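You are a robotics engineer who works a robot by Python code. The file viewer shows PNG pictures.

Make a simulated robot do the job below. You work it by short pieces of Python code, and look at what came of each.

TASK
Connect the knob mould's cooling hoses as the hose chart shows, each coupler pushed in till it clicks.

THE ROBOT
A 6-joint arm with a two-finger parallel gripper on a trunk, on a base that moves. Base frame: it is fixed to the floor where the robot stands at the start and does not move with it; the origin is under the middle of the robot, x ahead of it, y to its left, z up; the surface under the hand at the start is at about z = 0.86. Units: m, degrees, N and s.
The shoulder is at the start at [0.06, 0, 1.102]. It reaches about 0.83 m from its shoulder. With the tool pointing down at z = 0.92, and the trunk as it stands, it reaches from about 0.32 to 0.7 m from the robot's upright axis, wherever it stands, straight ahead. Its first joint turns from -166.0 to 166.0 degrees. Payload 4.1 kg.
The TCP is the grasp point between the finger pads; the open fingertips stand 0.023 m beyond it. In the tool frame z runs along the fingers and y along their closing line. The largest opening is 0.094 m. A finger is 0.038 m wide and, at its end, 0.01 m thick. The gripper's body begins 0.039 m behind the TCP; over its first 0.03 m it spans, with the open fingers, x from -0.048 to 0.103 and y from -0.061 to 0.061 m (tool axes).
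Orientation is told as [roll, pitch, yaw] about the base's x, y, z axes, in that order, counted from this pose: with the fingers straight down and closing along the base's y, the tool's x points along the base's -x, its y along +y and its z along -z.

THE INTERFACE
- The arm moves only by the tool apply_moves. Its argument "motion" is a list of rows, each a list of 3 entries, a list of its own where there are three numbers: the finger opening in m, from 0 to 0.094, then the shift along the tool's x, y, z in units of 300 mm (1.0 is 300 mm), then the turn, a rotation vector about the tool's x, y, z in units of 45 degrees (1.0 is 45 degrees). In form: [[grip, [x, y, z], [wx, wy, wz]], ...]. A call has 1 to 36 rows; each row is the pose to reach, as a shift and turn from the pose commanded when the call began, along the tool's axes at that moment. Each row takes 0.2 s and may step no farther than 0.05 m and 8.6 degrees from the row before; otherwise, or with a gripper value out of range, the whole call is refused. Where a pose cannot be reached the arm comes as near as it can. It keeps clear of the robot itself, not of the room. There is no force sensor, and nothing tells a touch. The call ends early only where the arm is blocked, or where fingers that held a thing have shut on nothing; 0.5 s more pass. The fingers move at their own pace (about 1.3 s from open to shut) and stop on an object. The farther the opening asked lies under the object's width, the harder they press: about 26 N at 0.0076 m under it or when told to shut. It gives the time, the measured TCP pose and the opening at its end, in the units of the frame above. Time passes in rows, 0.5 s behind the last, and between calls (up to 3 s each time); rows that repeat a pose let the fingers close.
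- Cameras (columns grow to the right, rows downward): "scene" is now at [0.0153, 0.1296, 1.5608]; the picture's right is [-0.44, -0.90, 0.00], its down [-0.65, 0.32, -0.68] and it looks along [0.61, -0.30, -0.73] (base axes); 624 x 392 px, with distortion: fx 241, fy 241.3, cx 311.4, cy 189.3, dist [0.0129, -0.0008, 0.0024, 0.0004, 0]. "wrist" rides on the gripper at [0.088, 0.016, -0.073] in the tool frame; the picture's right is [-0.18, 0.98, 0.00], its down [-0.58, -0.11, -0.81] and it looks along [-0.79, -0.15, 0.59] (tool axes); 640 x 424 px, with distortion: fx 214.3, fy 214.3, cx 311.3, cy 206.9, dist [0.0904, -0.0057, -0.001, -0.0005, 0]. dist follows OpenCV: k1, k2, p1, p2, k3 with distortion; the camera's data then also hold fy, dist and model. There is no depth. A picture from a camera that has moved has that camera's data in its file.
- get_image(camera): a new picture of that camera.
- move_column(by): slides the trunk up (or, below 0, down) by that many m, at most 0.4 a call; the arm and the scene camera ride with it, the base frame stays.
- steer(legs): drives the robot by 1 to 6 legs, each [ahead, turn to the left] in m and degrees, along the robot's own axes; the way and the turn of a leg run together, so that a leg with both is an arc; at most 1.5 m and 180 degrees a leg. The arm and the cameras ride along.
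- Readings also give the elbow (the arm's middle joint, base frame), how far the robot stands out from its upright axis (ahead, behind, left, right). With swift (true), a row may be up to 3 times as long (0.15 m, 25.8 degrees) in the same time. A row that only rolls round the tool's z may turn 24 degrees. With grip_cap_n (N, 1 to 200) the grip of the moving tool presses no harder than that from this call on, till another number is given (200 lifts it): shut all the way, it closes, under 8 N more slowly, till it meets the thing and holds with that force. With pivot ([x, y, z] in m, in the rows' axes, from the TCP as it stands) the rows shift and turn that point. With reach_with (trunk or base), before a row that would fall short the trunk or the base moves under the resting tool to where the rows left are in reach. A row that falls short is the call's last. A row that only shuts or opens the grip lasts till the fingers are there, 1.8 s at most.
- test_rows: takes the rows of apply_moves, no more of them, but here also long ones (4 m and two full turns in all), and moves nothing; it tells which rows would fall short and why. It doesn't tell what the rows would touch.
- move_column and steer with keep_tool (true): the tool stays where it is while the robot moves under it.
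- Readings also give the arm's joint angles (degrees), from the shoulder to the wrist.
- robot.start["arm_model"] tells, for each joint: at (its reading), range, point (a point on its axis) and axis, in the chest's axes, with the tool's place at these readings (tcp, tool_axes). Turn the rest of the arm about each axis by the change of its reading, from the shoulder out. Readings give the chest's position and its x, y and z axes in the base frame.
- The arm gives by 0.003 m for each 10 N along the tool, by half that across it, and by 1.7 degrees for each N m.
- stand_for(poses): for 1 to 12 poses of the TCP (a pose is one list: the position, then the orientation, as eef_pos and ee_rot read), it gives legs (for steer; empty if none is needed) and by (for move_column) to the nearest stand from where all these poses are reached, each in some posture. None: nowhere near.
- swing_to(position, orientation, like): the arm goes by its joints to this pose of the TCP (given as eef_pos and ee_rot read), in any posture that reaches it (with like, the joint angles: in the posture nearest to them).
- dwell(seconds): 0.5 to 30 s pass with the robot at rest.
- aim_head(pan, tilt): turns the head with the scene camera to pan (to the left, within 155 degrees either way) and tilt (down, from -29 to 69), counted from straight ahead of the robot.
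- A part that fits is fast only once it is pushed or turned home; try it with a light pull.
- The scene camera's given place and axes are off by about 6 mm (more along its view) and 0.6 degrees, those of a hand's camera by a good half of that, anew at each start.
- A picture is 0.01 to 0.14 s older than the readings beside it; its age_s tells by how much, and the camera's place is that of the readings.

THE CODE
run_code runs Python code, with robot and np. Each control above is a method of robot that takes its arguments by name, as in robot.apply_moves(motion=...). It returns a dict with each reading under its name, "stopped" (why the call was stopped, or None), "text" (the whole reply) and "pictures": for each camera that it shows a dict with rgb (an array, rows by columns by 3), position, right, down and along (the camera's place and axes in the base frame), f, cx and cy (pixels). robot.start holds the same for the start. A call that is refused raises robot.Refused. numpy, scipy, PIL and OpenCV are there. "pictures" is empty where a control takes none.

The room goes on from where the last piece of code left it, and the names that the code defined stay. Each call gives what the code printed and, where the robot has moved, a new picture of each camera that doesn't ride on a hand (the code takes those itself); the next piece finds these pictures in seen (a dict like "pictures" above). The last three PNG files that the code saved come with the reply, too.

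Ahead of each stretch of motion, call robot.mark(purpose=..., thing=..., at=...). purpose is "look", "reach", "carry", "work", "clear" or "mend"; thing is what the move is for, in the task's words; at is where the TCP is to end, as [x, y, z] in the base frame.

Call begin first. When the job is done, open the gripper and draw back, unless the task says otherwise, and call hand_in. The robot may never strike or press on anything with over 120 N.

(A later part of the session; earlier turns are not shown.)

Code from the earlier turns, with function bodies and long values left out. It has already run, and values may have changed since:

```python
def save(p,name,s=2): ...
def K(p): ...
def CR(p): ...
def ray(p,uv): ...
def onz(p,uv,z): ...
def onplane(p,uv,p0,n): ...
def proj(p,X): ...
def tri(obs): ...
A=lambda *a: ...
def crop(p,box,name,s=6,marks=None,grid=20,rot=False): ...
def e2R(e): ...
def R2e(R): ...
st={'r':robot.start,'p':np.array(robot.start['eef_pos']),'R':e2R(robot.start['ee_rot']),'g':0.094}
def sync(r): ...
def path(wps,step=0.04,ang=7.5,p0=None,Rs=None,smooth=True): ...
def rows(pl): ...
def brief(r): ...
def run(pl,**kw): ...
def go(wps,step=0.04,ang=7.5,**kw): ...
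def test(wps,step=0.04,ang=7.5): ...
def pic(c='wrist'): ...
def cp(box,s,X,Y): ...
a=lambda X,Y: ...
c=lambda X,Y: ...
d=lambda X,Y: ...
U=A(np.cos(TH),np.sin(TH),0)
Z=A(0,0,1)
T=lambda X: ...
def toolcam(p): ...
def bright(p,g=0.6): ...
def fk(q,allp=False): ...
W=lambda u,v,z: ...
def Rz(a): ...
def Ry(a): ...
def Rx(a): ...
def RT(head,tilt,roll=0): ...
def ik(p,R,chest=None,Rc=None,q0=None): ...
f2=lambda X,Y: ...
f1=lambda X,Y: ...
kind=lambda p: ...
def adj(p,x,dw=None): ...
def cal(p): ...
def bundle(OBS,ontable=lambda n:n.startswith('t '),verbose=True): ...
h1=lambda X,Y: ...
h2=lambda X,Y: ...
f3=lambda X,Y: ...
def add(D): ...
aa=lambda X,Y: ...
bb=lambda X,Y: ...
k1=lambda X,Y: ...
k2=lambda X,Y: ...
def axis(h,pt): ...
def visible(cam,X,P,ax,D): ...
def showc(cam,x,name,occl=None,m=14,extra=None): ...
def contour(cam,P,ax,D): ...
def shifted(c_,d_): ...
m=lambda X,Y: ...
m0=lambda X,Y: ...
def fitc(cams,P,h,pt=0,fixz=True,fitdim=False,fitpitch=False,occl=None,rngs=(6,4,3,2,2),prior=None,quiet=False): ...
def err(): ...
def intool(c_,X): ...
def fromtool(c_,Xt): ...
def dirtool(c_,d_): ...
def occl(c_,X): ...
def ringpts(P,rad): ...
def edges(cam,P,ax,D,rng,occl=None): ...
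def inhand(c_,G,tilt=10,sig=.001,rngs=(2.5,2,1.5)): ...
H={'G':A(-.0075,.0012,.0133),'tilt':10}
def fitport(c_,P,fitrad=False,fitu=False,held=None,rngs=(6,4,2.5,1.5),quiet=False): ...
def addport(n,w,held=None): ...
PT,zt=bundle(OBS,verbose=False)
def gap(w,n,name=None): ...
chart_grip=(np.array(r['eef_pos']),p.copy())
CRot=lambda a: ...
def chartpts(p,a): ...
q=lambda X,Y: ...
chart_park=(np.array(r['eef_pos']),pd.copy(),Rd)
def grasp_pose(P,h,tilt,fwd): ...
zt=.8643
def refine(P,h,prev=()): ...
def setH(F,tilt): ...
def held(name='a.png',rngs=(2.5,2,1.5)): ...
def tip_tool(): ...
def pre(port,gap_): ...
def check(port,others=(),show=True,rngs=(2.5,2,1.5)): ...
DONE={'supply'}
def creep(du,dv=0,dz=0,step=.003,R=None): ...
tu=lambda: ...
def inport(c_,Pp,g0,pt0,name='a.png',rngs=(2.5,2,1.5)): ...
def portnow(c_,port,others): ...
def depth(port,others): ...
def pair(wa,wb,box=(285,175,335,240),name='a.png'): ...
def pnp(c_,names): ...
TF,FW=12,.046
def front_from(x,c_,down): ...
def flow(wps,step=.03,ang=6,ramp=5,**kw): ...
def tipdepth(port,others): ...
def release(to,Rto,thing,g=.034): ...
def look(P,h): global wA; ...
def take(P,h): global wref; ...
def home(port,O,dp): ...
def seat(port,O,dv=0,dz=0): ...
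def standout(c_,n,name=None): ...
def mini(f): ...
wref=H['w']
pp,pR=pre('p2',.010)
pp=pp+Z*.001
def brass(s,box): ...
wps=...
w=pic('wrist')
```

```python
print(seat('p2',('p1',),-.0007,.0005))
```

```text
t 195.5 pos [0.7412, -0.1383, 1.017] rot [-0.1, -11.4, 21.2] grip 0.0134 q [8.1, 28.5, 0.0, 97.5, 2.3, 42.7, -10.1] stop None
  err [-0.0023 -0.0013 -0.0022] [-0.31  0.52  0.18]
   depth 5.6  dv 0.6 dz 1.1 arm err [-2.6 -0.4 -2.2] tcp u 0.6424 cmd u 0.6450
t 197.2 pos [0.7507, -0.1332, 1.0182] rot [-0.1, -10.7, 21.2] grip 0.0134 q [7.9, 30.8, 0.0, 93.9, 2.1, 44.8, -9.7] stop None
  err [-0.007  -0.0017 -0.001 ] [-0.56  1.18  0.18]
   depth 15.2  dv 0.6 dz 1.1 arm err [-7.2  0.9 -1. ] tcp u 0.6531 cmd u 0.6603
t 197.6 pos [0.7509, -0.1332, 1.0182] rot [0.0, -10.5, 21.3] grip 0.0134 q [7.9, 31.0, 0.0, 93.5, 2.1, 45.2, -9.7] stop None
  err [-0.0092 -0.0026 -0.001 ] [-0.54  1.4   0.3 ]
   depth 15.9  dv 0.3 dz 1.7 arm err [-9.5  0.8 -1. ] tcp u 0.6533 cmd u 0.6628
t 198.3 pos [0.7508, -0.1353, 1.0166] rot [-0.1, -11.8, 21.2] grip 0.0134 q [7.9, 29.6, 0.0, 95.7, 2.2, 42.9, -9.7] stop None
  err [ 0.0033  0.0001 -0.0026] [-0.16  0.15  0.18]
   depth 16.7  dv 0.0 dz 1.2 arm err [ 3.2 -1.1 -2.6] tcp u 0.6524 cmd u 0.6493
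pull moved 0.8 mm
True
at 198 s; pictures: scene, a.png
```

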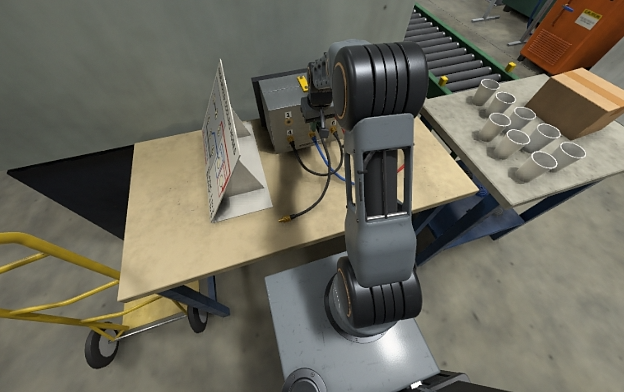

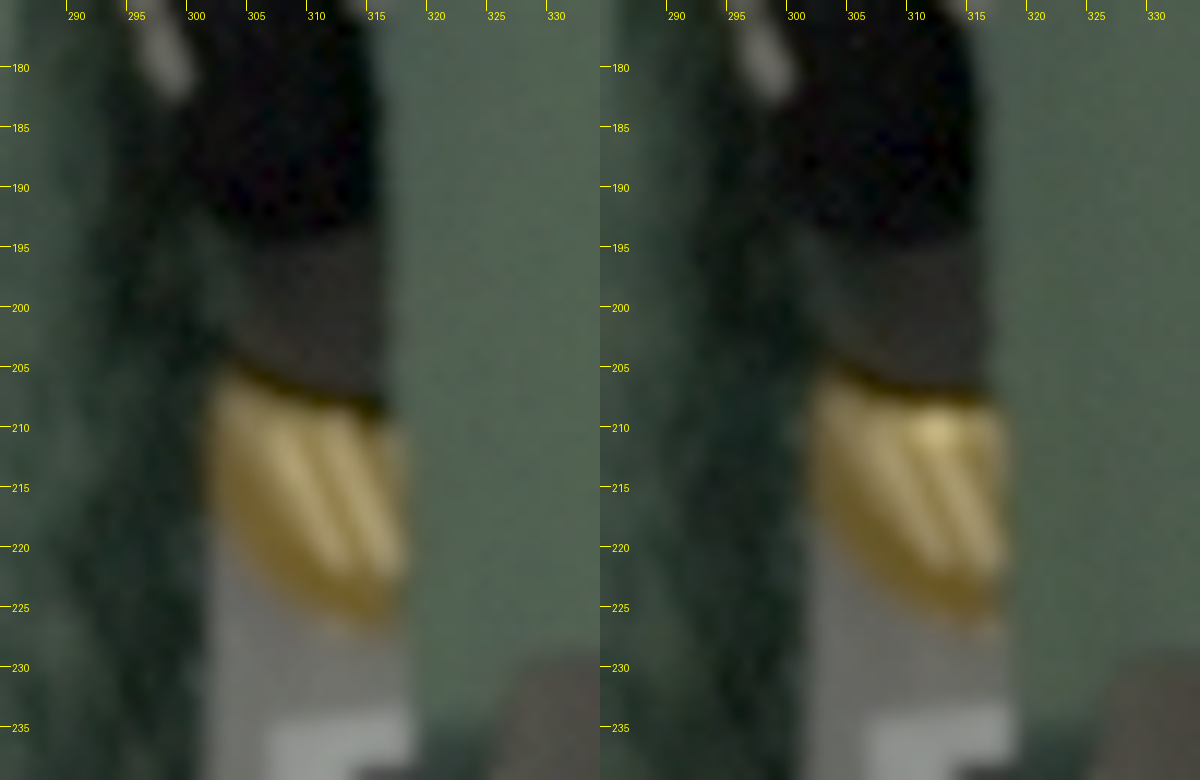

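```python
s=pic('scene'); cs=cal(s)
crop(s,(265,195,335,235),'a.png',s=14)
for uv in [(281,220),(292,217),(310,211),(324,200)]: print(uv,T(onz(cs,uv,zt+.01)))
```

```text
(281, 220) [ 0.4261 -0.2072  0.8743]
(292, 217) [ 0.4257 -0.242   0.8743]
(310, 211) [ 0.4287 -0.3013  0.8743]
(324, 200) [ 0.453  -0.3566  0.8743]
at 198 s; pictures: a.png
```

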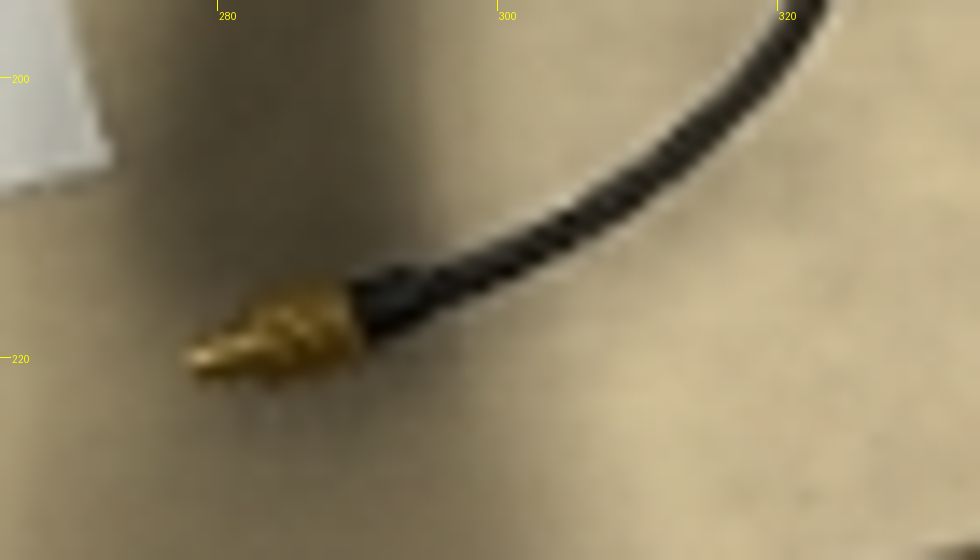

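```python
x=fitc([cs],onz(cs,(282.5,219),zt+.01),91,rngs=(3,2,1.5,1))
P=x[:3].copy(); h=x[3]
gp,gR=grasp_pose(P,h,TF,FW); print(T(gp))
print(ik(gp,gR)); print(ik(gp+Z*.05,gR))
print([ (j['range']) for j in robot.start['arm_model']['joints']] if 'joints' in robot.start['arm_model'] else robot.start['arm_model'])
wps=[(st['p']+Z*.04,st['R'],.034),(W(.58,-.36,1.09),RT(25,12),.034),(W(.47,-.29,1.03),RT(70,12),.034),(gp+Z*.05,gR,.034),(gp,gR,.034)]
test(wps)
```

```text
fit [ 0.4239 -0.2127  0.8743] head 97.1 pitch -0.0 dim  rms 0.35 n 84 sd [0.0007 0.0005 0.     1.7427 0.001 ] []
[ 0.4296 -0.2583  0.8861]
(array([  -6.2,   24.5,    0. ,  138.6,   36. ,   20.7, -125.3]), 0.0)
(array([  -6.2,   14.5,    0. ,  139.2,   25.5,   28.8, -113.8]), 0.0)
{'at': [-15.81, 0.56, 0.0, 84.53, 0.0, 94.9, 15.81], 'range': [[-164.0, 164.0], [-84.0, 118.0], [0.0, 0.0], [2.0, 147.0], [-164.0, 164.0], [-115.0, 115.0], [-172.0, 172.0]], 'point': [[0.06, -0.0001, -0.1608], [0.06, -0.0001, 0.0001], [0.0609, 0.0002, 0.0937], [0.0978, 0.0106, 0.3119], [0.1982, 0.039, 0.3572], [0.4177, 0.1012, 0.3768], [0.4178, 0.1012, 0.3068]], 'axis': [[0.0, 0.0001, -1.0], [-0.2725, 0.9622, 0.0001], [0.0, 0.0, 0.0], [-0.2725, 0.9622, 0.0001], [0.9586, 0.2715, 0.0855], [-0.2725, 0.9622, 0.0], [0.0001, 0.0, -1.0]], 'slides': [False, False, False, False, False, False, False], 'tcp': [0.4178, 0.1012, 0.1998], 'tool_axes': [[-1.0, 0.0, -0.0001], [0.0, 1.0, 0.0], [0.0001, 0.0, -1.0]]}
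every row is in reach
at 198 s; pictures: scene
```

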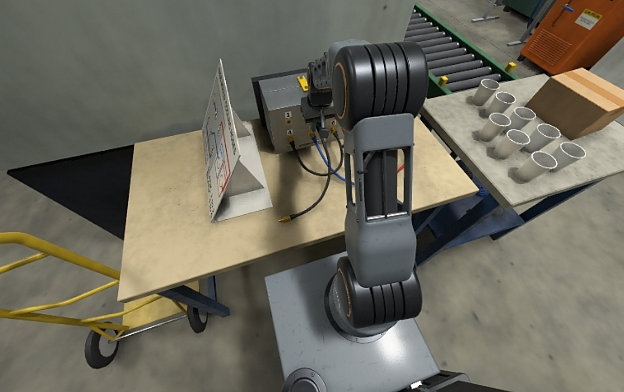

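```python
r=release(W(.60,-.375,1.09),RT(15,12),'black hose coupler in port 2'); DONE.add('p2')
w=pic('wrist'); save(w,'c.png',2)
try:
    c_=pnp(cal(w),['p1','p3','p4','p6'])
    standout(c_,'p2')
except Exception as e: print(e)
robot.mark(purpose='reach',thing='free coupler of the black hose',at=[float(a) for a in gp])
r=go([(W(.47,-.30,1.035),RT(68,12),.034),(gp+Z*.05,gR,.034)],step=.035,ang=7.5)
P,h=look(P,h)
print(T(P),h)
```

```text
t 200.8 pos [0.6936, -0.1345, 1.0889] rot [-0.2, -12.0, 36.2] grip 0.0344 q [7.6, 15.0, 0.0, 104.2, 5.8, 49.9, -26.2] stop None
  err [-0.0009  0.0006 -0.0011] [-0.16 -0.12  0.16]
pnp [ 0.2  0.1 -0.2 -0.3 -0.4  0.1] res 1.6
p2 shoulder stands out mm [20.2 20.2 20.4 20.4 19.9] median 20.2
t 203.7 pos [0.4928, -0.0874, 0.936] rot [0.1, -11.9, 118.1] grip 0.0344 q [-6.3, 14.8, 0.0, 139.0, 25.3, 28.8, -113.5] stop None
  err [-0.0008 -0.0002 -0.0001] [-0.13  0.04  0.02]
fit [ 0.4249 -0.2161  0.8743] head 92.5 pitch -0.0 dim  rms 0.51 n 77 sd [0.0002 0.0002 0.     0.5062 0.001 ] []
fit [ 0.4244 -0.2082  0.8674] head 94.0 pitch 0.0 dim  rms 0.46 n 77 sd [0.0005 0.0012 0.0011 0.4831 0.001 ] []
fit [ 0.4249 -0.2166  0.8743] head 91.9 pitch -1.3 dim  rms 0.49 n 75 sd [0.0002 0.0003 0.     0.4799 0.528 ] []
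a.png box (283, 108, 338, 185) scale 11
[ 0.4248 -0.2142  0.8743] 93.2789104976926
at 204 s; pictures: scene, c.png, a.png, b.png
```

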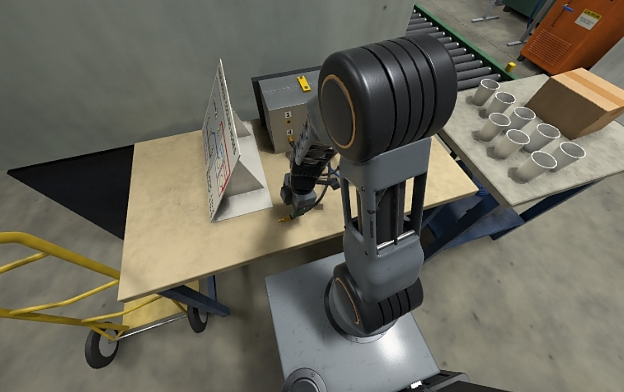

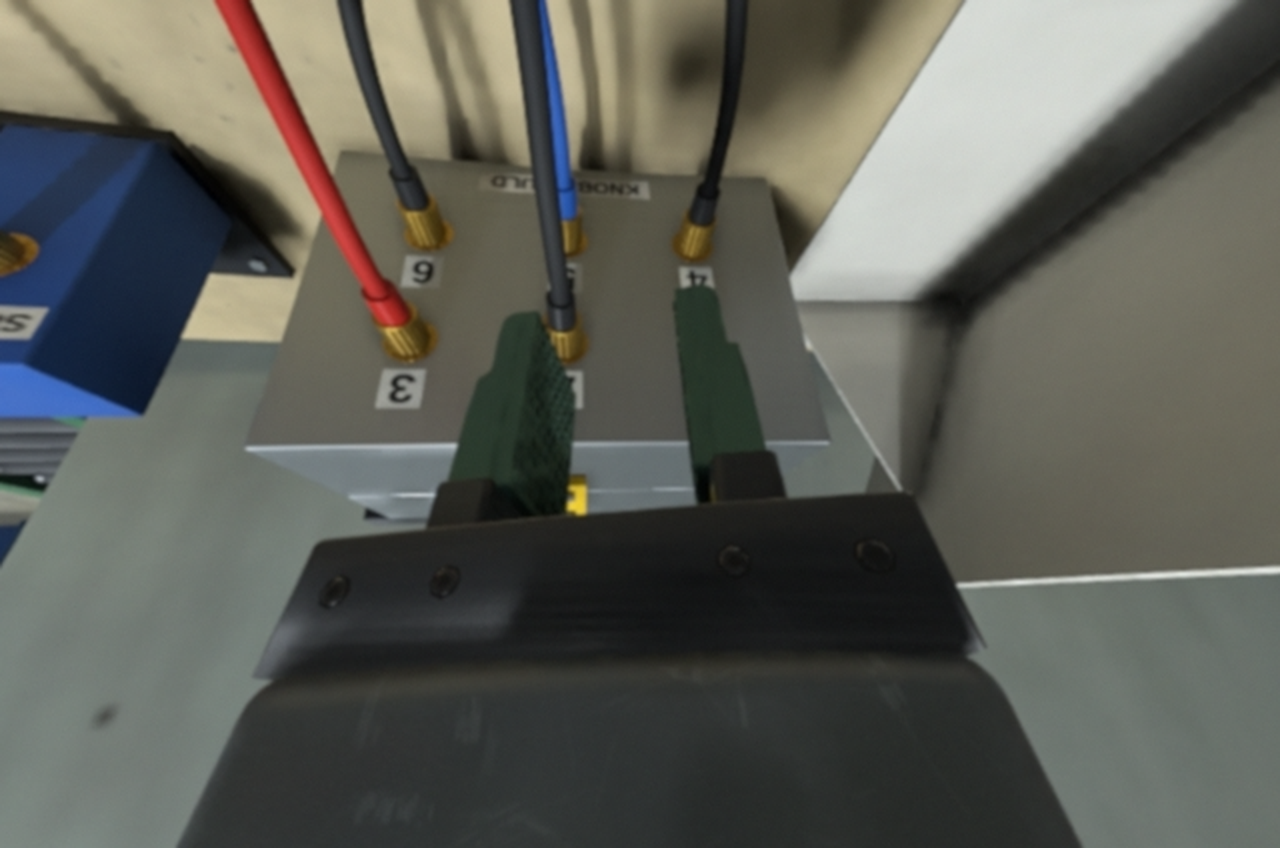

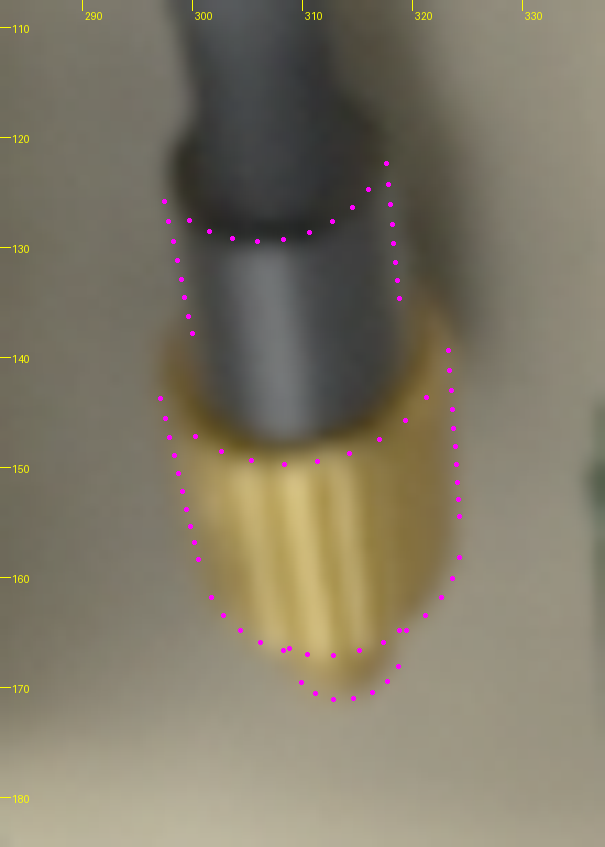

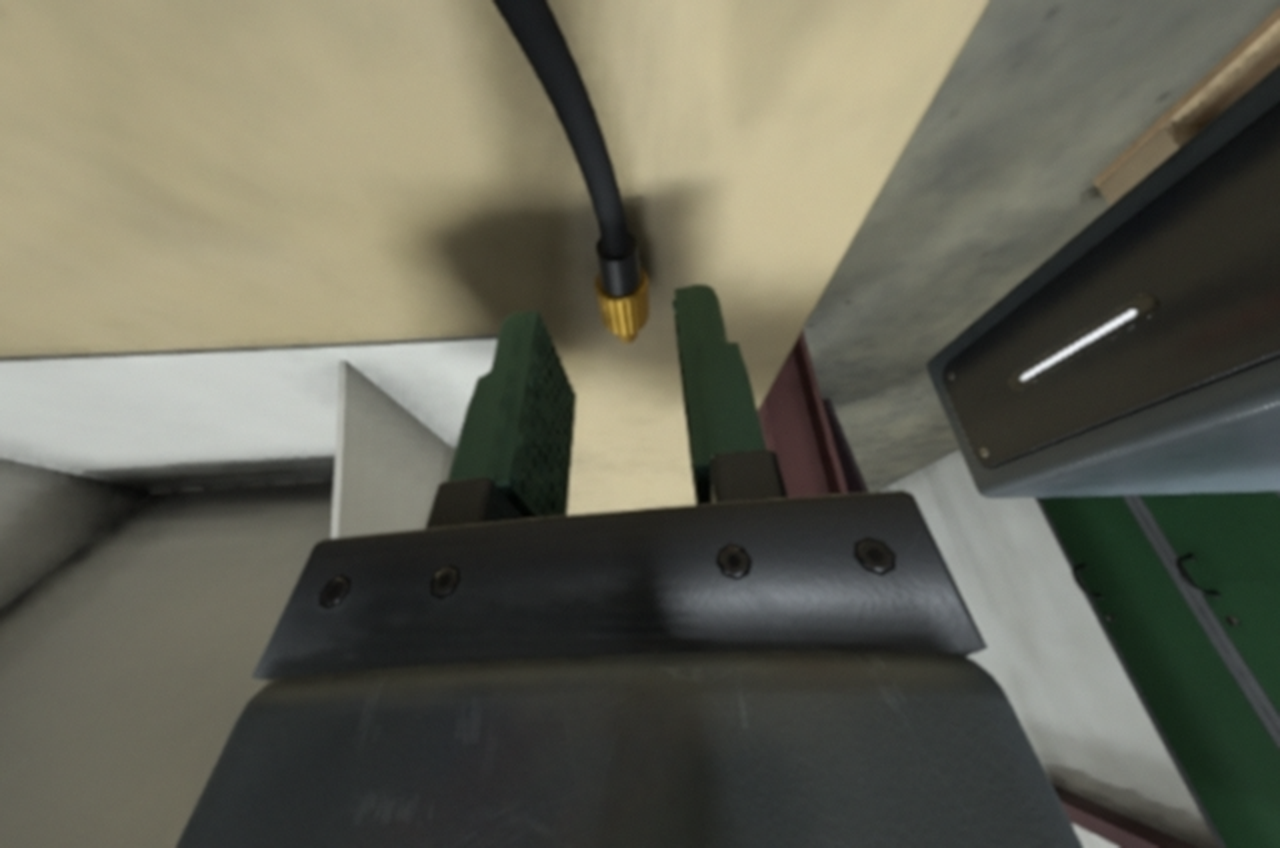

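```python
P=W(.4248,-.2152,.8743); h=93.0
take(P,h)
print(H['G'],H['tilt'],st['r']['grip_width'])
```

```text
t 204.9 pos [0.4925, -0.0912, 0.887] rot [0.1, -12.0, 114.3] grip 0.0294 q [-5.7, 24.4, 0.0, 139.0, 37.1, 20.0, -123.1] stop None
  err [-0.0004 -0.0006  0.0009] [-0.04  0.09  0.32]
fit [ 0.4227 -0.216   0.8743] head 95.8 pitch -0.0 dim  rms 0.59 n 69 sd [0.0003 0.0003 0.     0.5246 0.001 ] []
fit [ 0.4239 -0.2111  0.8719] head 94.2 pitch -0.0 dim  rms 0.46 n 146 sd [0.0004 0.0011 0.0005 0.3734 0.001 ] [ 0.0005 -0.0003 -0.0015]
a.png box (263, 145, 374, 262) scale 7
   fwd 45.2 side 0.6 down 11.5 in tool [-0.0418  0.0033  0.0206]
   fwd 49.9 side 0.3 down 13.9 in tool [-0.046   0.0019  0.0238]
tcp [ 0.4271 -0.2616  0.887 ] head 93.00000000000001
F [-0.0438  0.0021  0.0223] fwd 47.5 down 12.8
t 205.8 pos [0.4924, -0.0923, 0.8858] rot [0.1, -11.6, 114.2] grip 0.0135 q [-5.8, 24.3, 0.0, 139.2, 36.4, 19.8, -122.3] stop None
  err [-0.0005 -0.0017 -0.0003] [-0.41 -0.07  0.22]
fit [ 0.4233 -0.214   0.8738] head 92.8 pitch -0.1 dim  rms 0.27 n 20 sd [0.0005 0.0009 0.0005 0.8139 0.8923] []
in hand: front [-0.0441  0.0002  0.0215] grip pt [-0.0304  0.0003  0.0187] tilt needed 11.6 yaw -0.4
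b.png box (281, 166, 352, 244) scale 11
[-0.0301  0.0007  0.0194] 12 0.0135
at 206 s; pictures: scene, a.png, b.png
```

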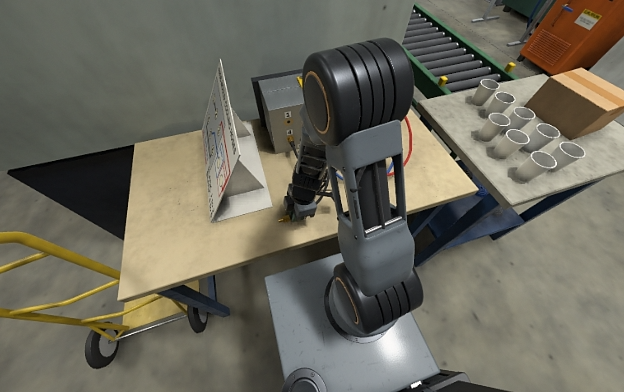

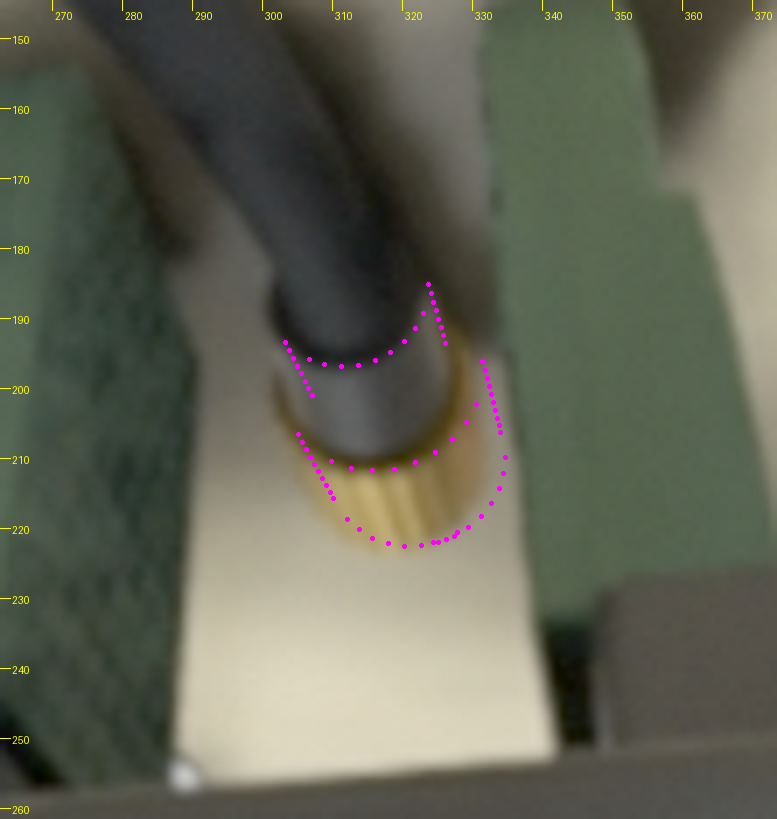

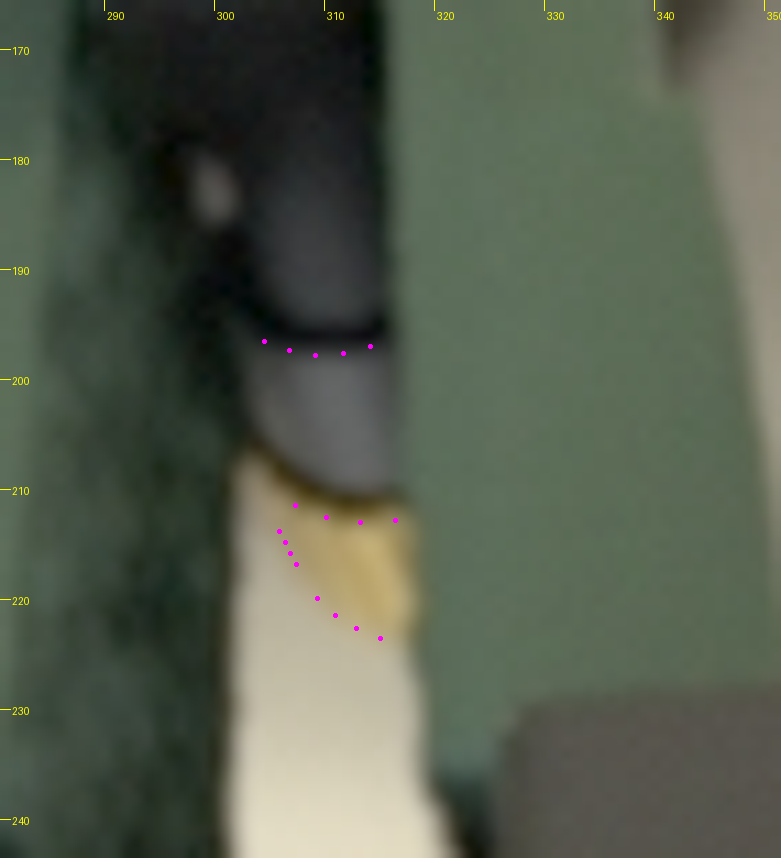

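```python
H['G']=A(-.0302,.0004,.0186); H['tilt']=12; wref=H['w']
pp,pR=pre('p1',.009); pp=pp+Z*.0015
wps=[(W(.44,-.262,.96),RT(85,12),0),(W(.515,-.275,1.02),RT(45,12),0),(W(.585,-.303,1.028),RT(12,12),0),(pp-U*.010+Z*.002,pR,0),(pp,pR,0)]
test(wps)
robot.mark(purpose='carry',thing='black hose coupler to port 1',at=[float(a) for a in pp])
r=flow(wps,step=.025,ang=6.5,ramp=3)
w=pic('wrist'); save(w,'b.png',2)
pair(wref,w,name='c.png')
dd=check('p1',('p2','p4'))
```

```text
every row is in reach
t 210.3 pos [0.7026, -0.0679, 1.0175] rot [-0.2, -12.2, 21.2] grip 0.0135 q [-1.6, 25.3, 0.0, 102.7, -0.7, 39.9, 1.8] stop None
  err [ 0.0032  0.001  -0.0009] [-0.11 -0.26  0.16]
fit [ 0.678  -0.3148  1.0039] head 0.4 pitch -2.5 dim  rms 0.46 n 21 sd [0.0009 0.0005 0.0006 0.8468 1.0483] []
in hand: front [-0.0434  0.0007  0.023 ] grip pt [-0.0298  0.0006  0.0194] tilt needed 14.6 yaw 0.3
port [ 0.6985 -0.3129  1.0051]  rms 0.15 n 9 [325.542  220.1044]
own ring: fitted tip [6.7 1.8 1.8] nominal tip [ 6.5  2.1 -0.4]
port [ 0.6985 -0.3925  1.0053]  rms 0.00 n 2 [236.8345 229.6416]
port [ 0.6985 -0.3101  0.9326]  rms 0.30 n 5 [323.2152 150.583 ]
all rings: shift [0.2 2.5 0.8] fitted tip [6.9 2.6 2.4] nominal tip [6.7 3.  0.3] res [ 3.3  1.7 -6.8 -3.5  2.7  1.8]
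arm err mm [ 3.3 -0.2 -0.9] tcp [ 0.6316 -0.3152  1.0175] cmd [ 0.6283 -0.315   1.0184]
a.png box (287, 171, 346, 246) scale 12
at 210 s; pictures: scene, b.png, c.png, a.png
```

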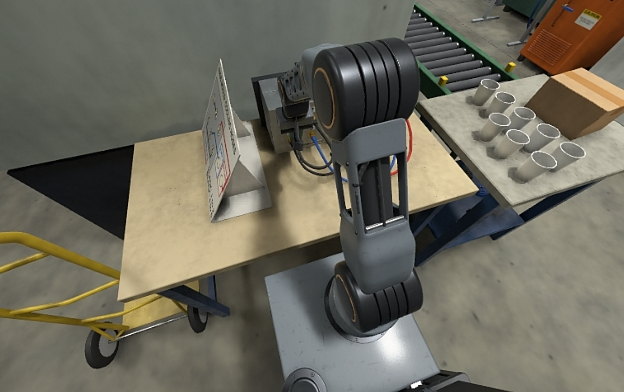

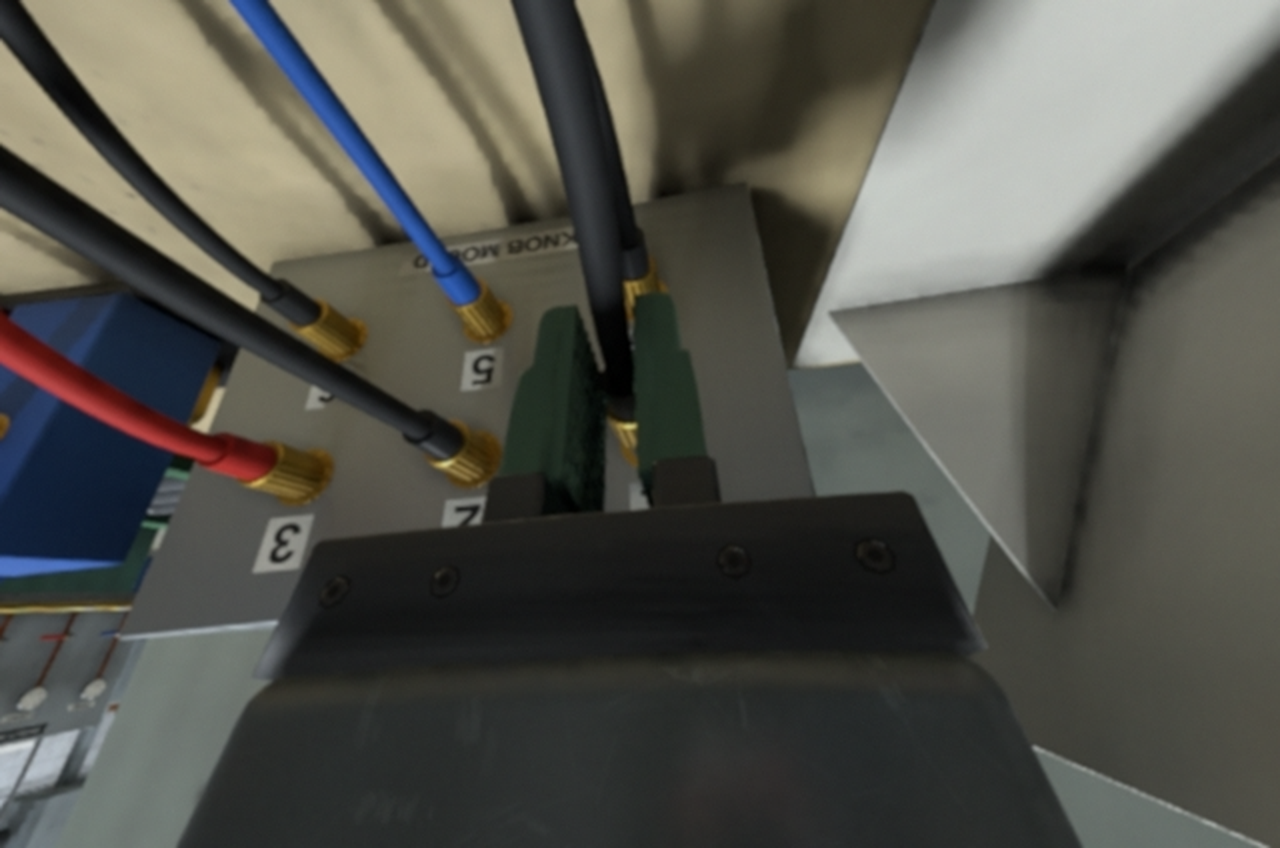

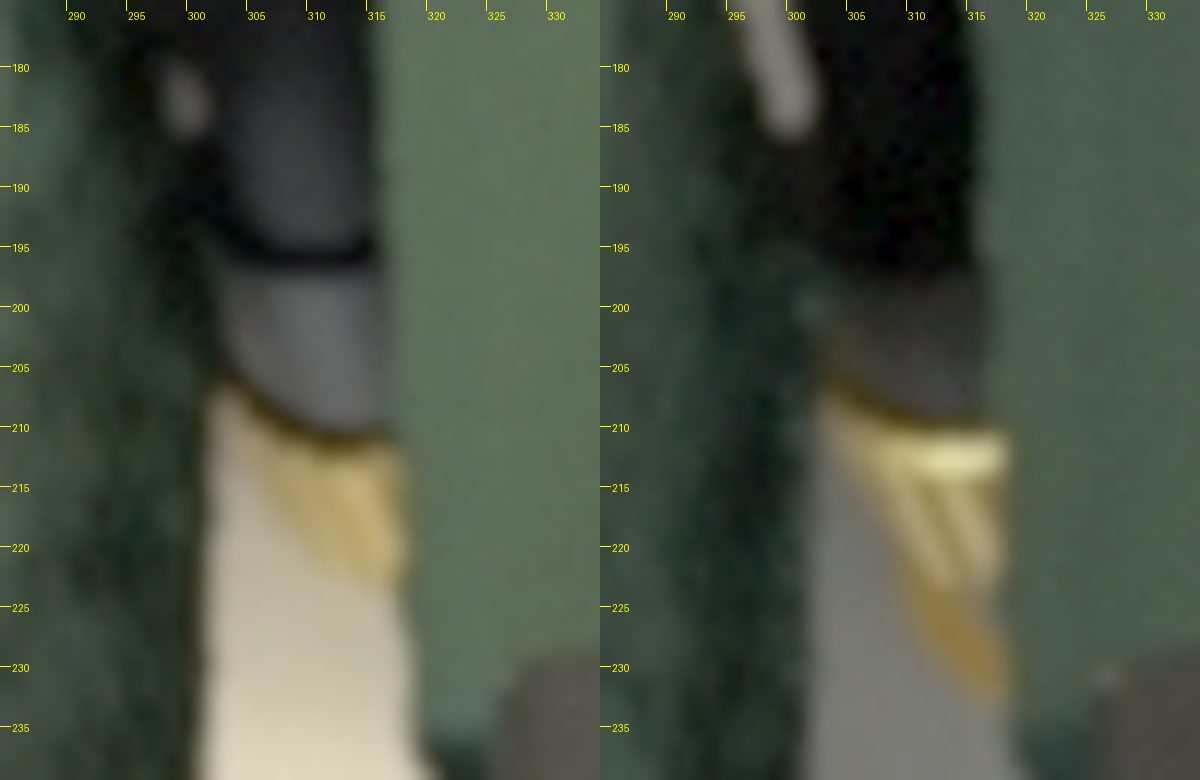

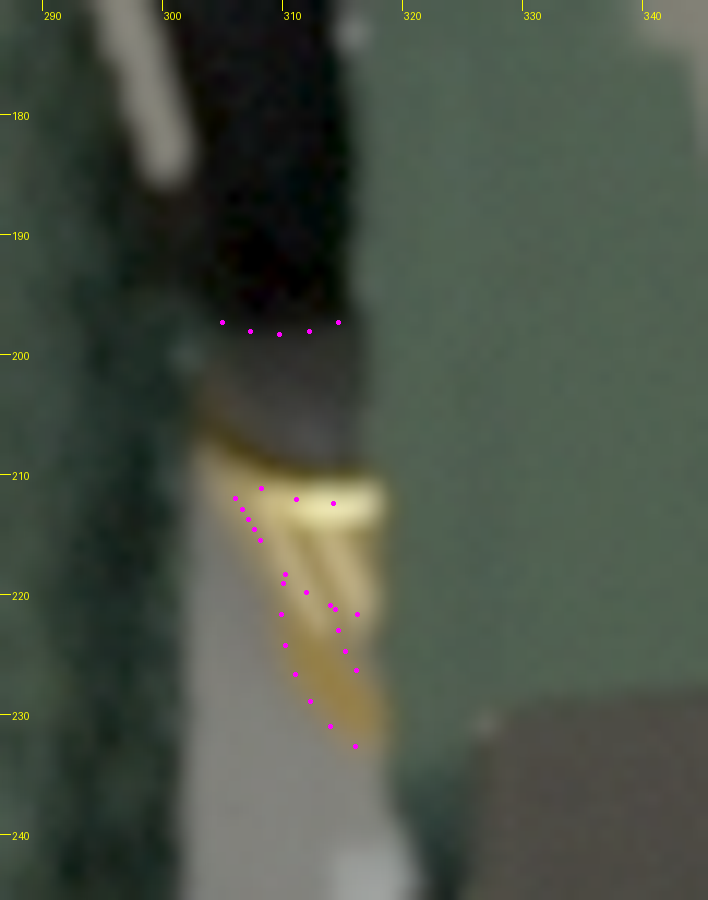

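```python
robot.mark(purpose='work',thing='black hose coupler into port 1',at=[float(a) for a in W(.654,-.3146,1.018)])
creep(.0045,.0012,.0005)
dd=check('p1',())
```

```text
t 211.0 pos [0.7034, -0.0664, 1.0173] rot [-0.2, -12.2, 21.2] grip 0.0135 q [-1.6, 25.7, 0.0, 101.9, -0.7, 40.3, 1.9] stop None
  err [ 0.0002 -0.0002 -0.0016] [-0.11 -0.26  0.16]
fit [ 0.6815 -0.3121  1.0058] head 0.2 pitch -1.1 dim  rms 0.45 n 21 sd [0.0009 0.0005 0.0006 0.8328 0.9662] []
in hand: front [-0.0438  0.0007  0.0223] grip pt [-0.0302  0.0007  0.0191] tilt needed 13.2 yaw 0.1
port [ 0.6985 -0.3111  1.0057]  rms 0.18 n 9 [324.0695 218.3885]
own ring: fitted tip [3.2 1.  0.2] nominal tip [ 3.3  1.3 -0.8]
arm err mm [ 0.1 -0.3 -1.6] tcp [ 0.6329 -0.3141  1.0173] cmd [ 0.6328 -0.3138  1.0189]
a.png box (287, 172, 346, 246) scale 12
at 211 s; pictures: scene, a.png
```

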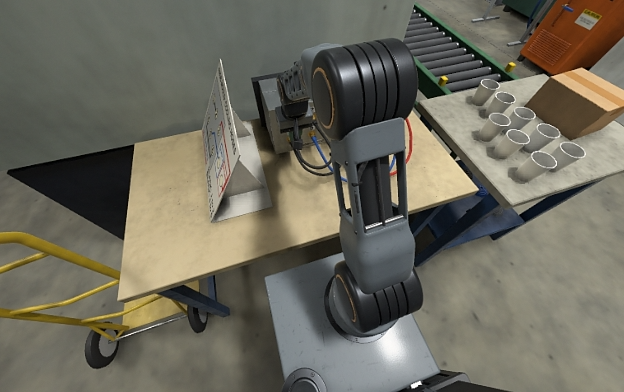

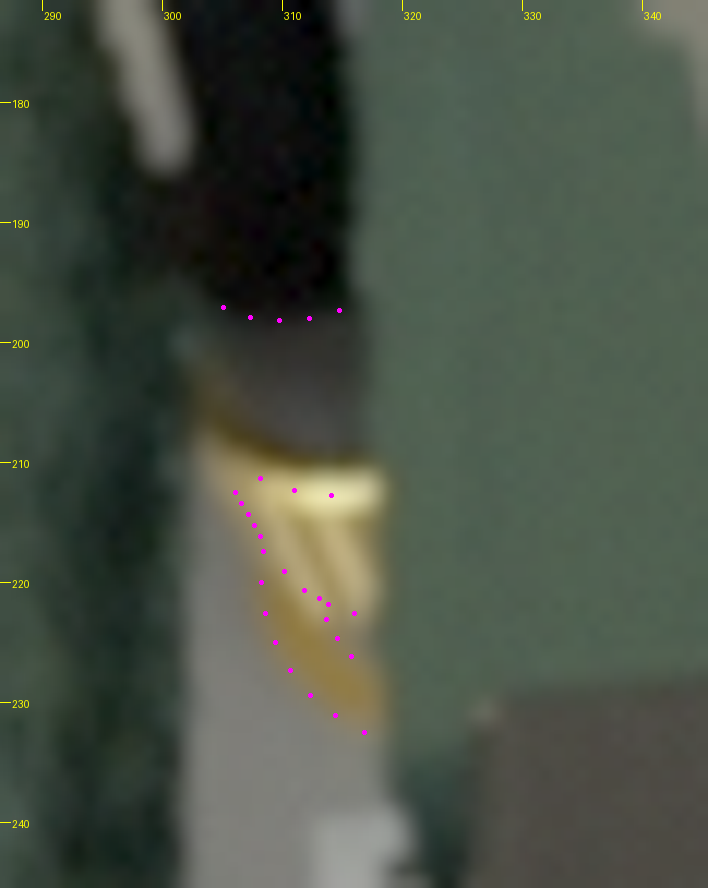

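```python
creep(.002,.0009,0)
dd=check('p1',())
print(dd)
```

```text
t 211.5 pos [0.7064, -0.0655, 1.0172] rot [-0.2, -12.2, 21.2] grip 0.0135 q [-1.8, 26.2, 0.0, 101.2, -0.8, 40.5, 2.1] stop None
  err [ 0.0016 -0.0009 -0.0017] [-0.11 -0.26  0.16]
fit [ 0.6855 -0.3116  1.0059] head 0.4 pitch -0.9 dim  rms 0.45 n 21 sd [0.0009 0.0005 0.0006 0.8345 0.9735] []
in hand: front [-0.0439  0.0007  0.022 ] grip pt [-0.0303  0.0007  0.0189] tilt needed 12.9 yaw 0.2
port [ 0.6985 -0.3122  1.0058]  rms 0.16 n 10 [321.4352 217.1062]
own ring: fitted tip [-0.8 -0.8  0.1] nominal tip [-0.7 -0.4 -0.6]
arm err mm [ 1.2 -1.4 -1.7] tcp [ 0.636  -0.3143  1.0172] cmd [ 0.6348 -0.3129  1.0189]
a.png box (287, 172, 347, 246) scale 12
[-0.0005 -0.0006 -0.0006]
at 212 s; pictures: scene, a.png
```

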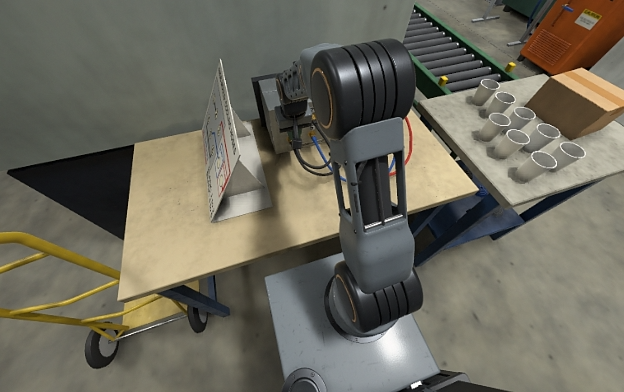

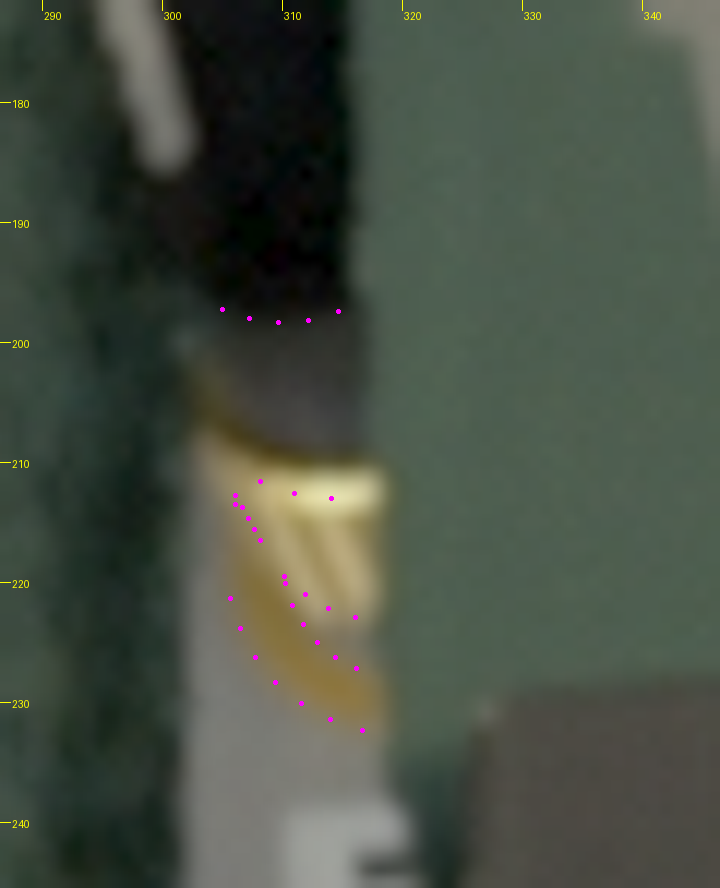

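```python
O=()
print(tipdepth('p1',O))
_td=tipdepth
def tipdepth(port,others):
    try: return _td(port,others)
    except Exception as e:
        H['w']=pic('wrist'); print('   (no ring fit)',e,'tcp u',tu(),'err',err()@U)
print(seat('p1',O,-.0004,0))
```

```text
depth 0.7  dv -2.8 dz -1.4 arm err [ 1.2 -1.4 -1.7] tcp u 0.6360 cmd u 0.6348
0.0006822279304718169
t 212.6 pos [0.7135, -0.062, 1.0164] rot [-0.2, -11.7, 21.0] grip 0.0135 q [-1.8, 27.7, 0.0, 98.9, -0.8, 41.8, 2.1] stop None
  err [-0.0009 -0.0007 -0.0025] [-0.29  0.21 -0.04]
   depth 7.1  dv -2.4 dz 0.3 arm err [-1.1 -0.3 -2.5] tcp u 0.6439 cmd u 0.6450
t 214.1 pos [0.7228, -0.0589, 1.0169] rot [-0.2, -11.0, 21.1] grip 0.0137 q [-1.7, 29.8, 0.0, 95.5, -0.7, 43.8, 2.0] stop None
  err [-0.0059 -0.003  -0.002 ] [-0.54  0.86  0.06]
   depth 15.9  dv -1.0 dz 0.2 arm err [-6.6 -0.7 -2. ] tcp u 0.6537 cmd u 0.6603
t 214.4 pos [0.7228, -0.0589, 1.017] rot [-0.2, -10.9, 21.1] grip 0.0135 q [-1.7, 30.1, 0.0, 95.1, -0.7, 44.1, 1.9] stop None
  err [-0.0083 -0.0039 -0.0019] [-0.58  0.96  0.06]
   depth 16.5  dv -2.5 dz 1.7 arm err [-9.1 -0.7 -1.9] tcp u 0.6537 cmd u 0.6628
t 215.1 pos [0.7224, -0.0589, 1.0164] rot [-0.2, -12.3, 21.0] grip 0.0135 q [-1.8, 28.7, 0.0, 97.3, -0.9, 41.8, 2.2] stop None
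  err [ 0.0036  0.0008 -0.0025] [-0.08 -0.35 -0.04]
   depth 16.7  dv -2.1 dz 0.8 arm err [ 3.6 -0.6 -2.5] tcp u 0.6533 cmd u 0.6497
pull moved 0.4 mm
True
at 215 s; pictures: scene, a.png
```

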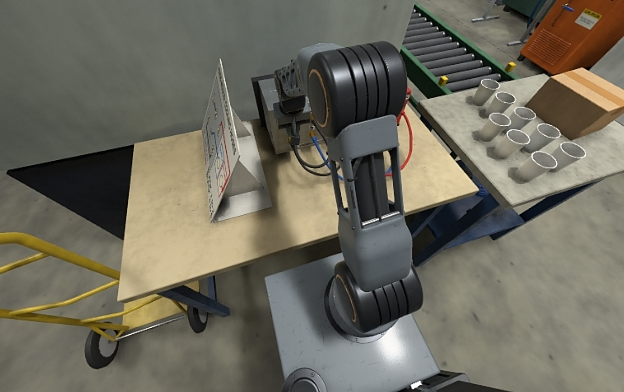

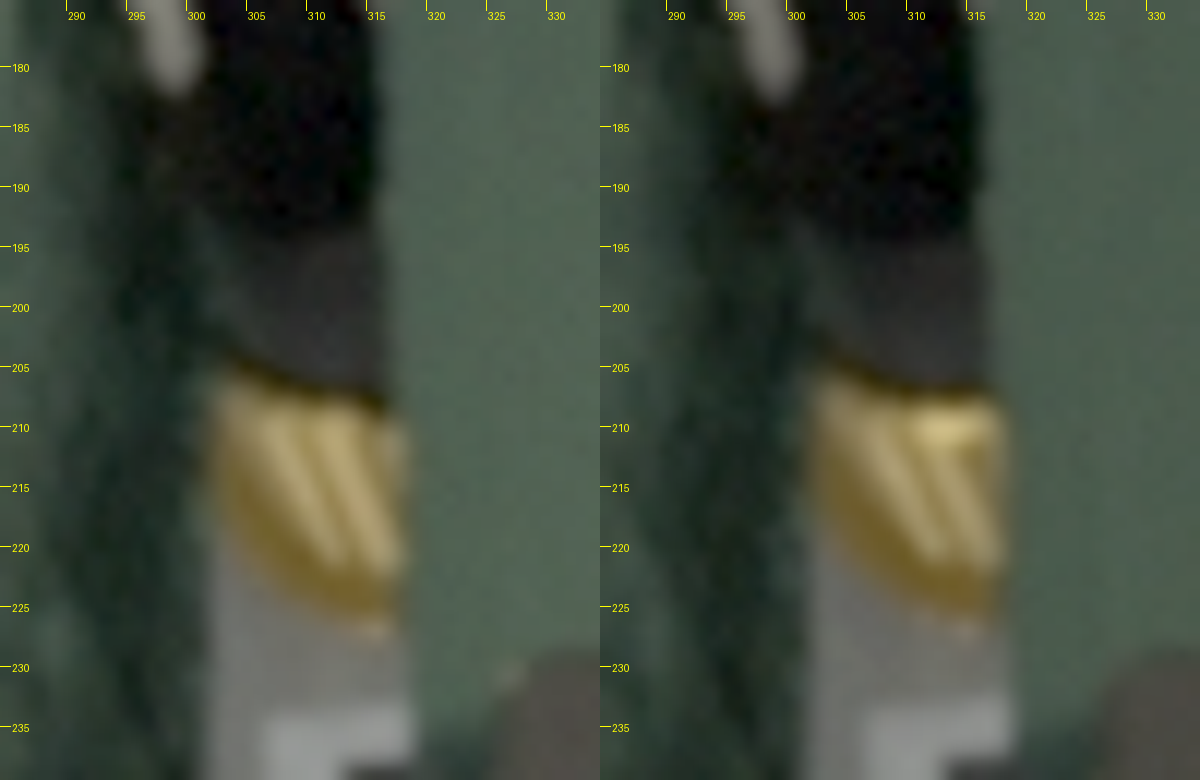

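```python
r=release(W(.635,-.305,1.135),RT(3,10,6),'black hose coupler in port 1'); DONE.add('p1')
w=pic('wrist'); save(w,'a.png',2); wL=w
s=pic('scene'); sL=s; save(s,'b.png',2)
try:
    c_=pnp(cal(w),['p1','p2','p3','p4','p5','p6'])
    for n in ['p1','p2','p3','p4','p5','p6']: standout(c_,n)
except Exception as e: print(e)
print(T(chart_park[0]),T(chart_park[1]), [T(a) for a in chart_grip[:2]])
mini(chartpts)
```

```text
t 217.3 pos [0.7012, -0.0601, 1.1313] rot [6.3, -10.1, 23.2] grip 0.0344 q [0.0, 18.9, 0.0, 91.2, 7.6, 60.2, -6.0] stop None
  err [-0.0009 -0.0029 -0.0037] [ 0.25 -0.06  0.29]
pnp [ 0.9 -0.5  0.8 -0.1 -0.5 -0.2] res 1.0
p1 shoulder stands out mm [20.4 20.7 21.1 21.1 21.1] median 21.1
p2 shoulder stands out mm [21.7 21.3 21.3 21.3 21.1] median 21.3
p3 shoulder stands out mm [21.4 21.4 21.3 21.2 21.3] median 21.3
p4 shoulder stands out mm [21.9 22.7 19.  26.6 31.1] median 22.7
p5 shoulder stands out mm [21.5 21.4 21.4 21.5 21.4] median 21.4
p6 shoulder stands out mm [21.6 21.3 21.2 21.1 21.2] median 21.2
[ 0.6966 -0.1438  1.1101] [ 0.695  -0.145   1.1107] [array([ 0.5662, -0.2307,  1.1102]), array([ 0.5643, -0.233 ,  1.111 ])]
chartpts 
 Rz 21 a + call1 R= np array|self ((-0.146, 0.21, -0.246), (-0.146, -0.21, -0.246), (0.052, -0.21, -0.246), (0.052, 0.21, -0.246), (0.01, 0.21, 0.019), (0.01, -0.21, 0.019)) get_iter x_ y_ z_ swap4 build_list0 swap2 get_iter to L2 unpack_sequence3 x_, y_= z_, p= R A x_, y_ z_ call3 @ + list_append2 to L1 end_for pop_top swap4 z_= y_= x_= call1 return_value 
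 swap2 pop_top 
 swap4 z_= y_= x_= reraise0
at 217 s; pictures: scene, a.png, b.png
```

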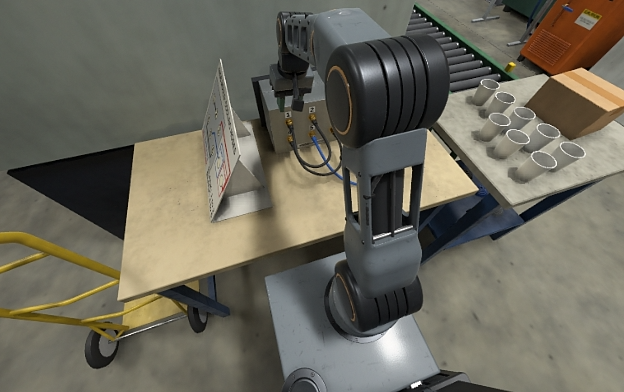

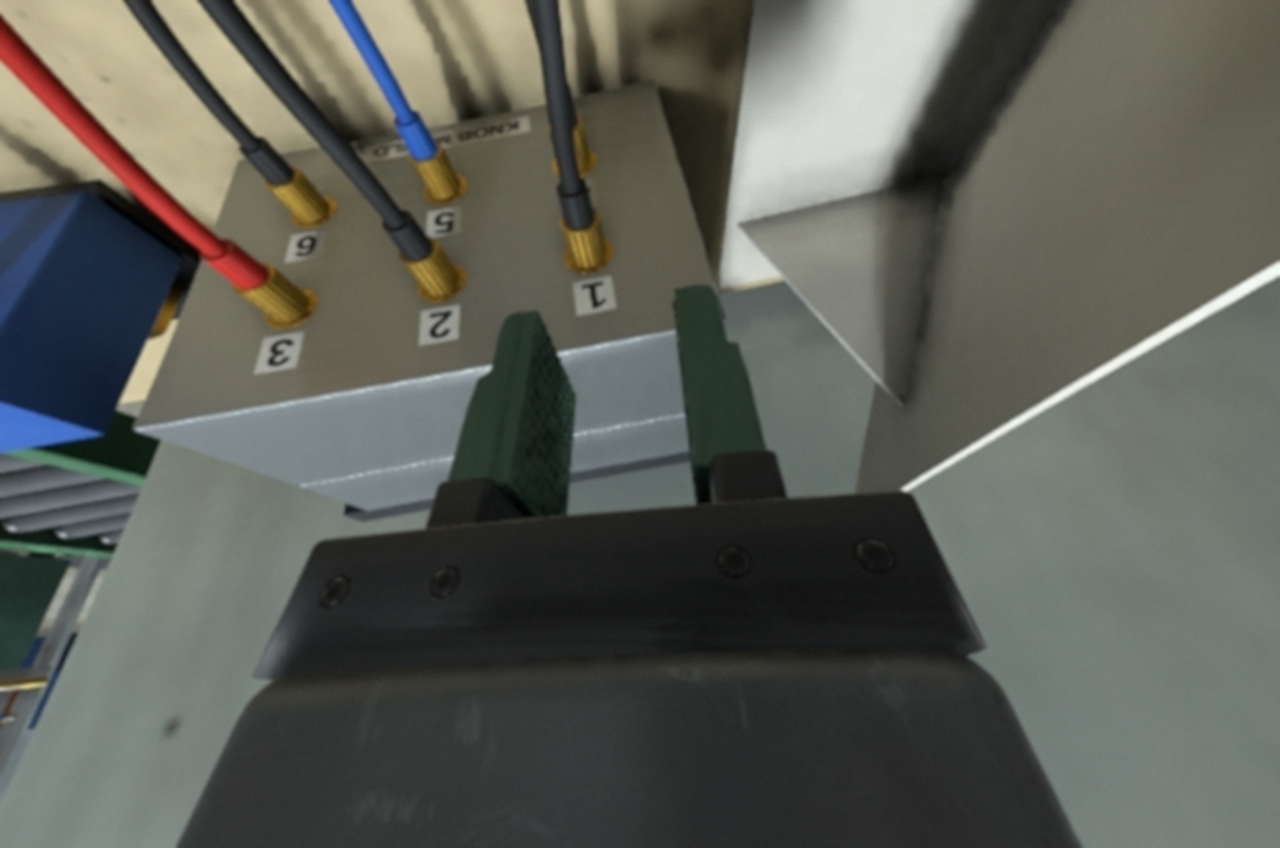

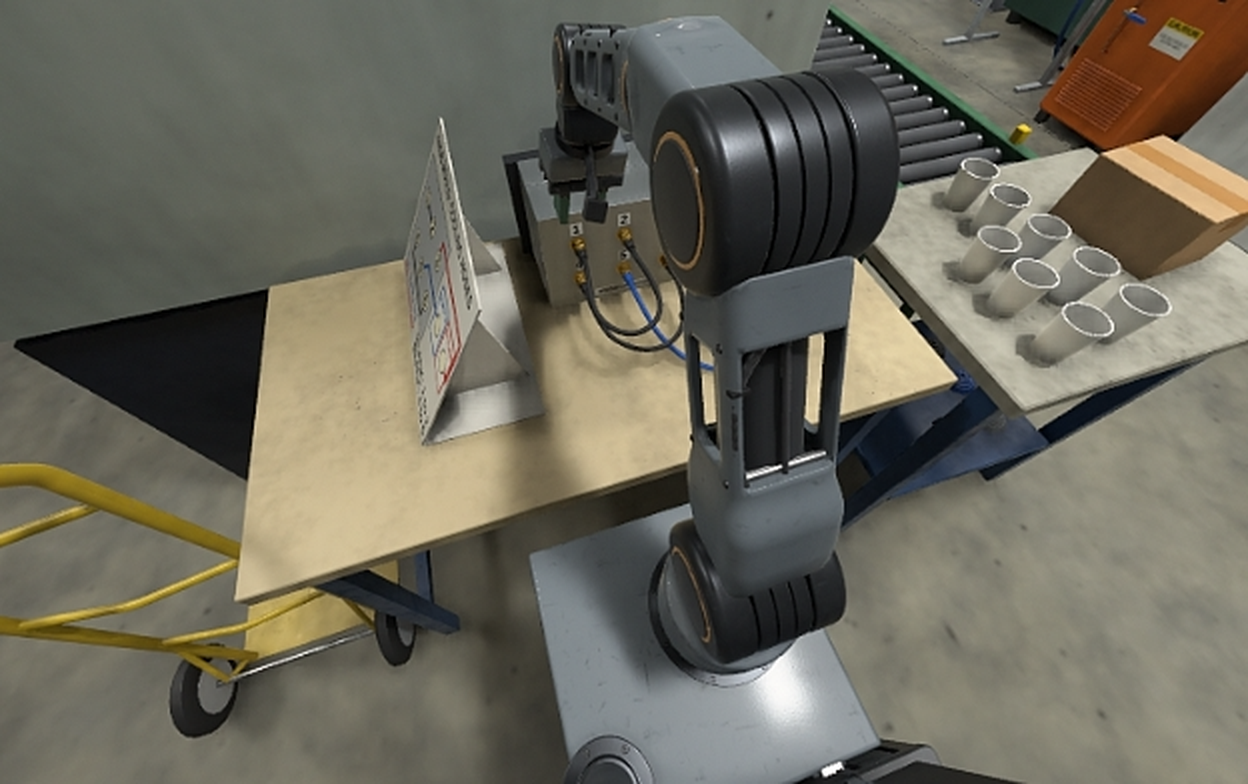

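```python
cs=cal(sL)
print(T(cs['position']))
crop(sL,(275,105,365,195),'a.png',s=12,grid=10)
for n in ['p1','p2','p4','p5','p6']: print(n,proj(cs,PT[n]),proj(cs,PT[n]-U*.038))
```

```text
[ 0.0896 -0.1891  1.5453]
p1 [[288.8673 121.2551]] [[291.9595 129.0184]]
p2 [[311.9628 116.3963]] [[315.5768 123.8988]]
p4 [[290.3157 137.8534]] [[293.2078 145.4205]]
p5 [[311.7105 133.0788]] [[315.0506 140.4097]]
p6 [[332.4281 128.4536]] [[336.1877 135.5606]]
at 217 s; pictures: a.png
```

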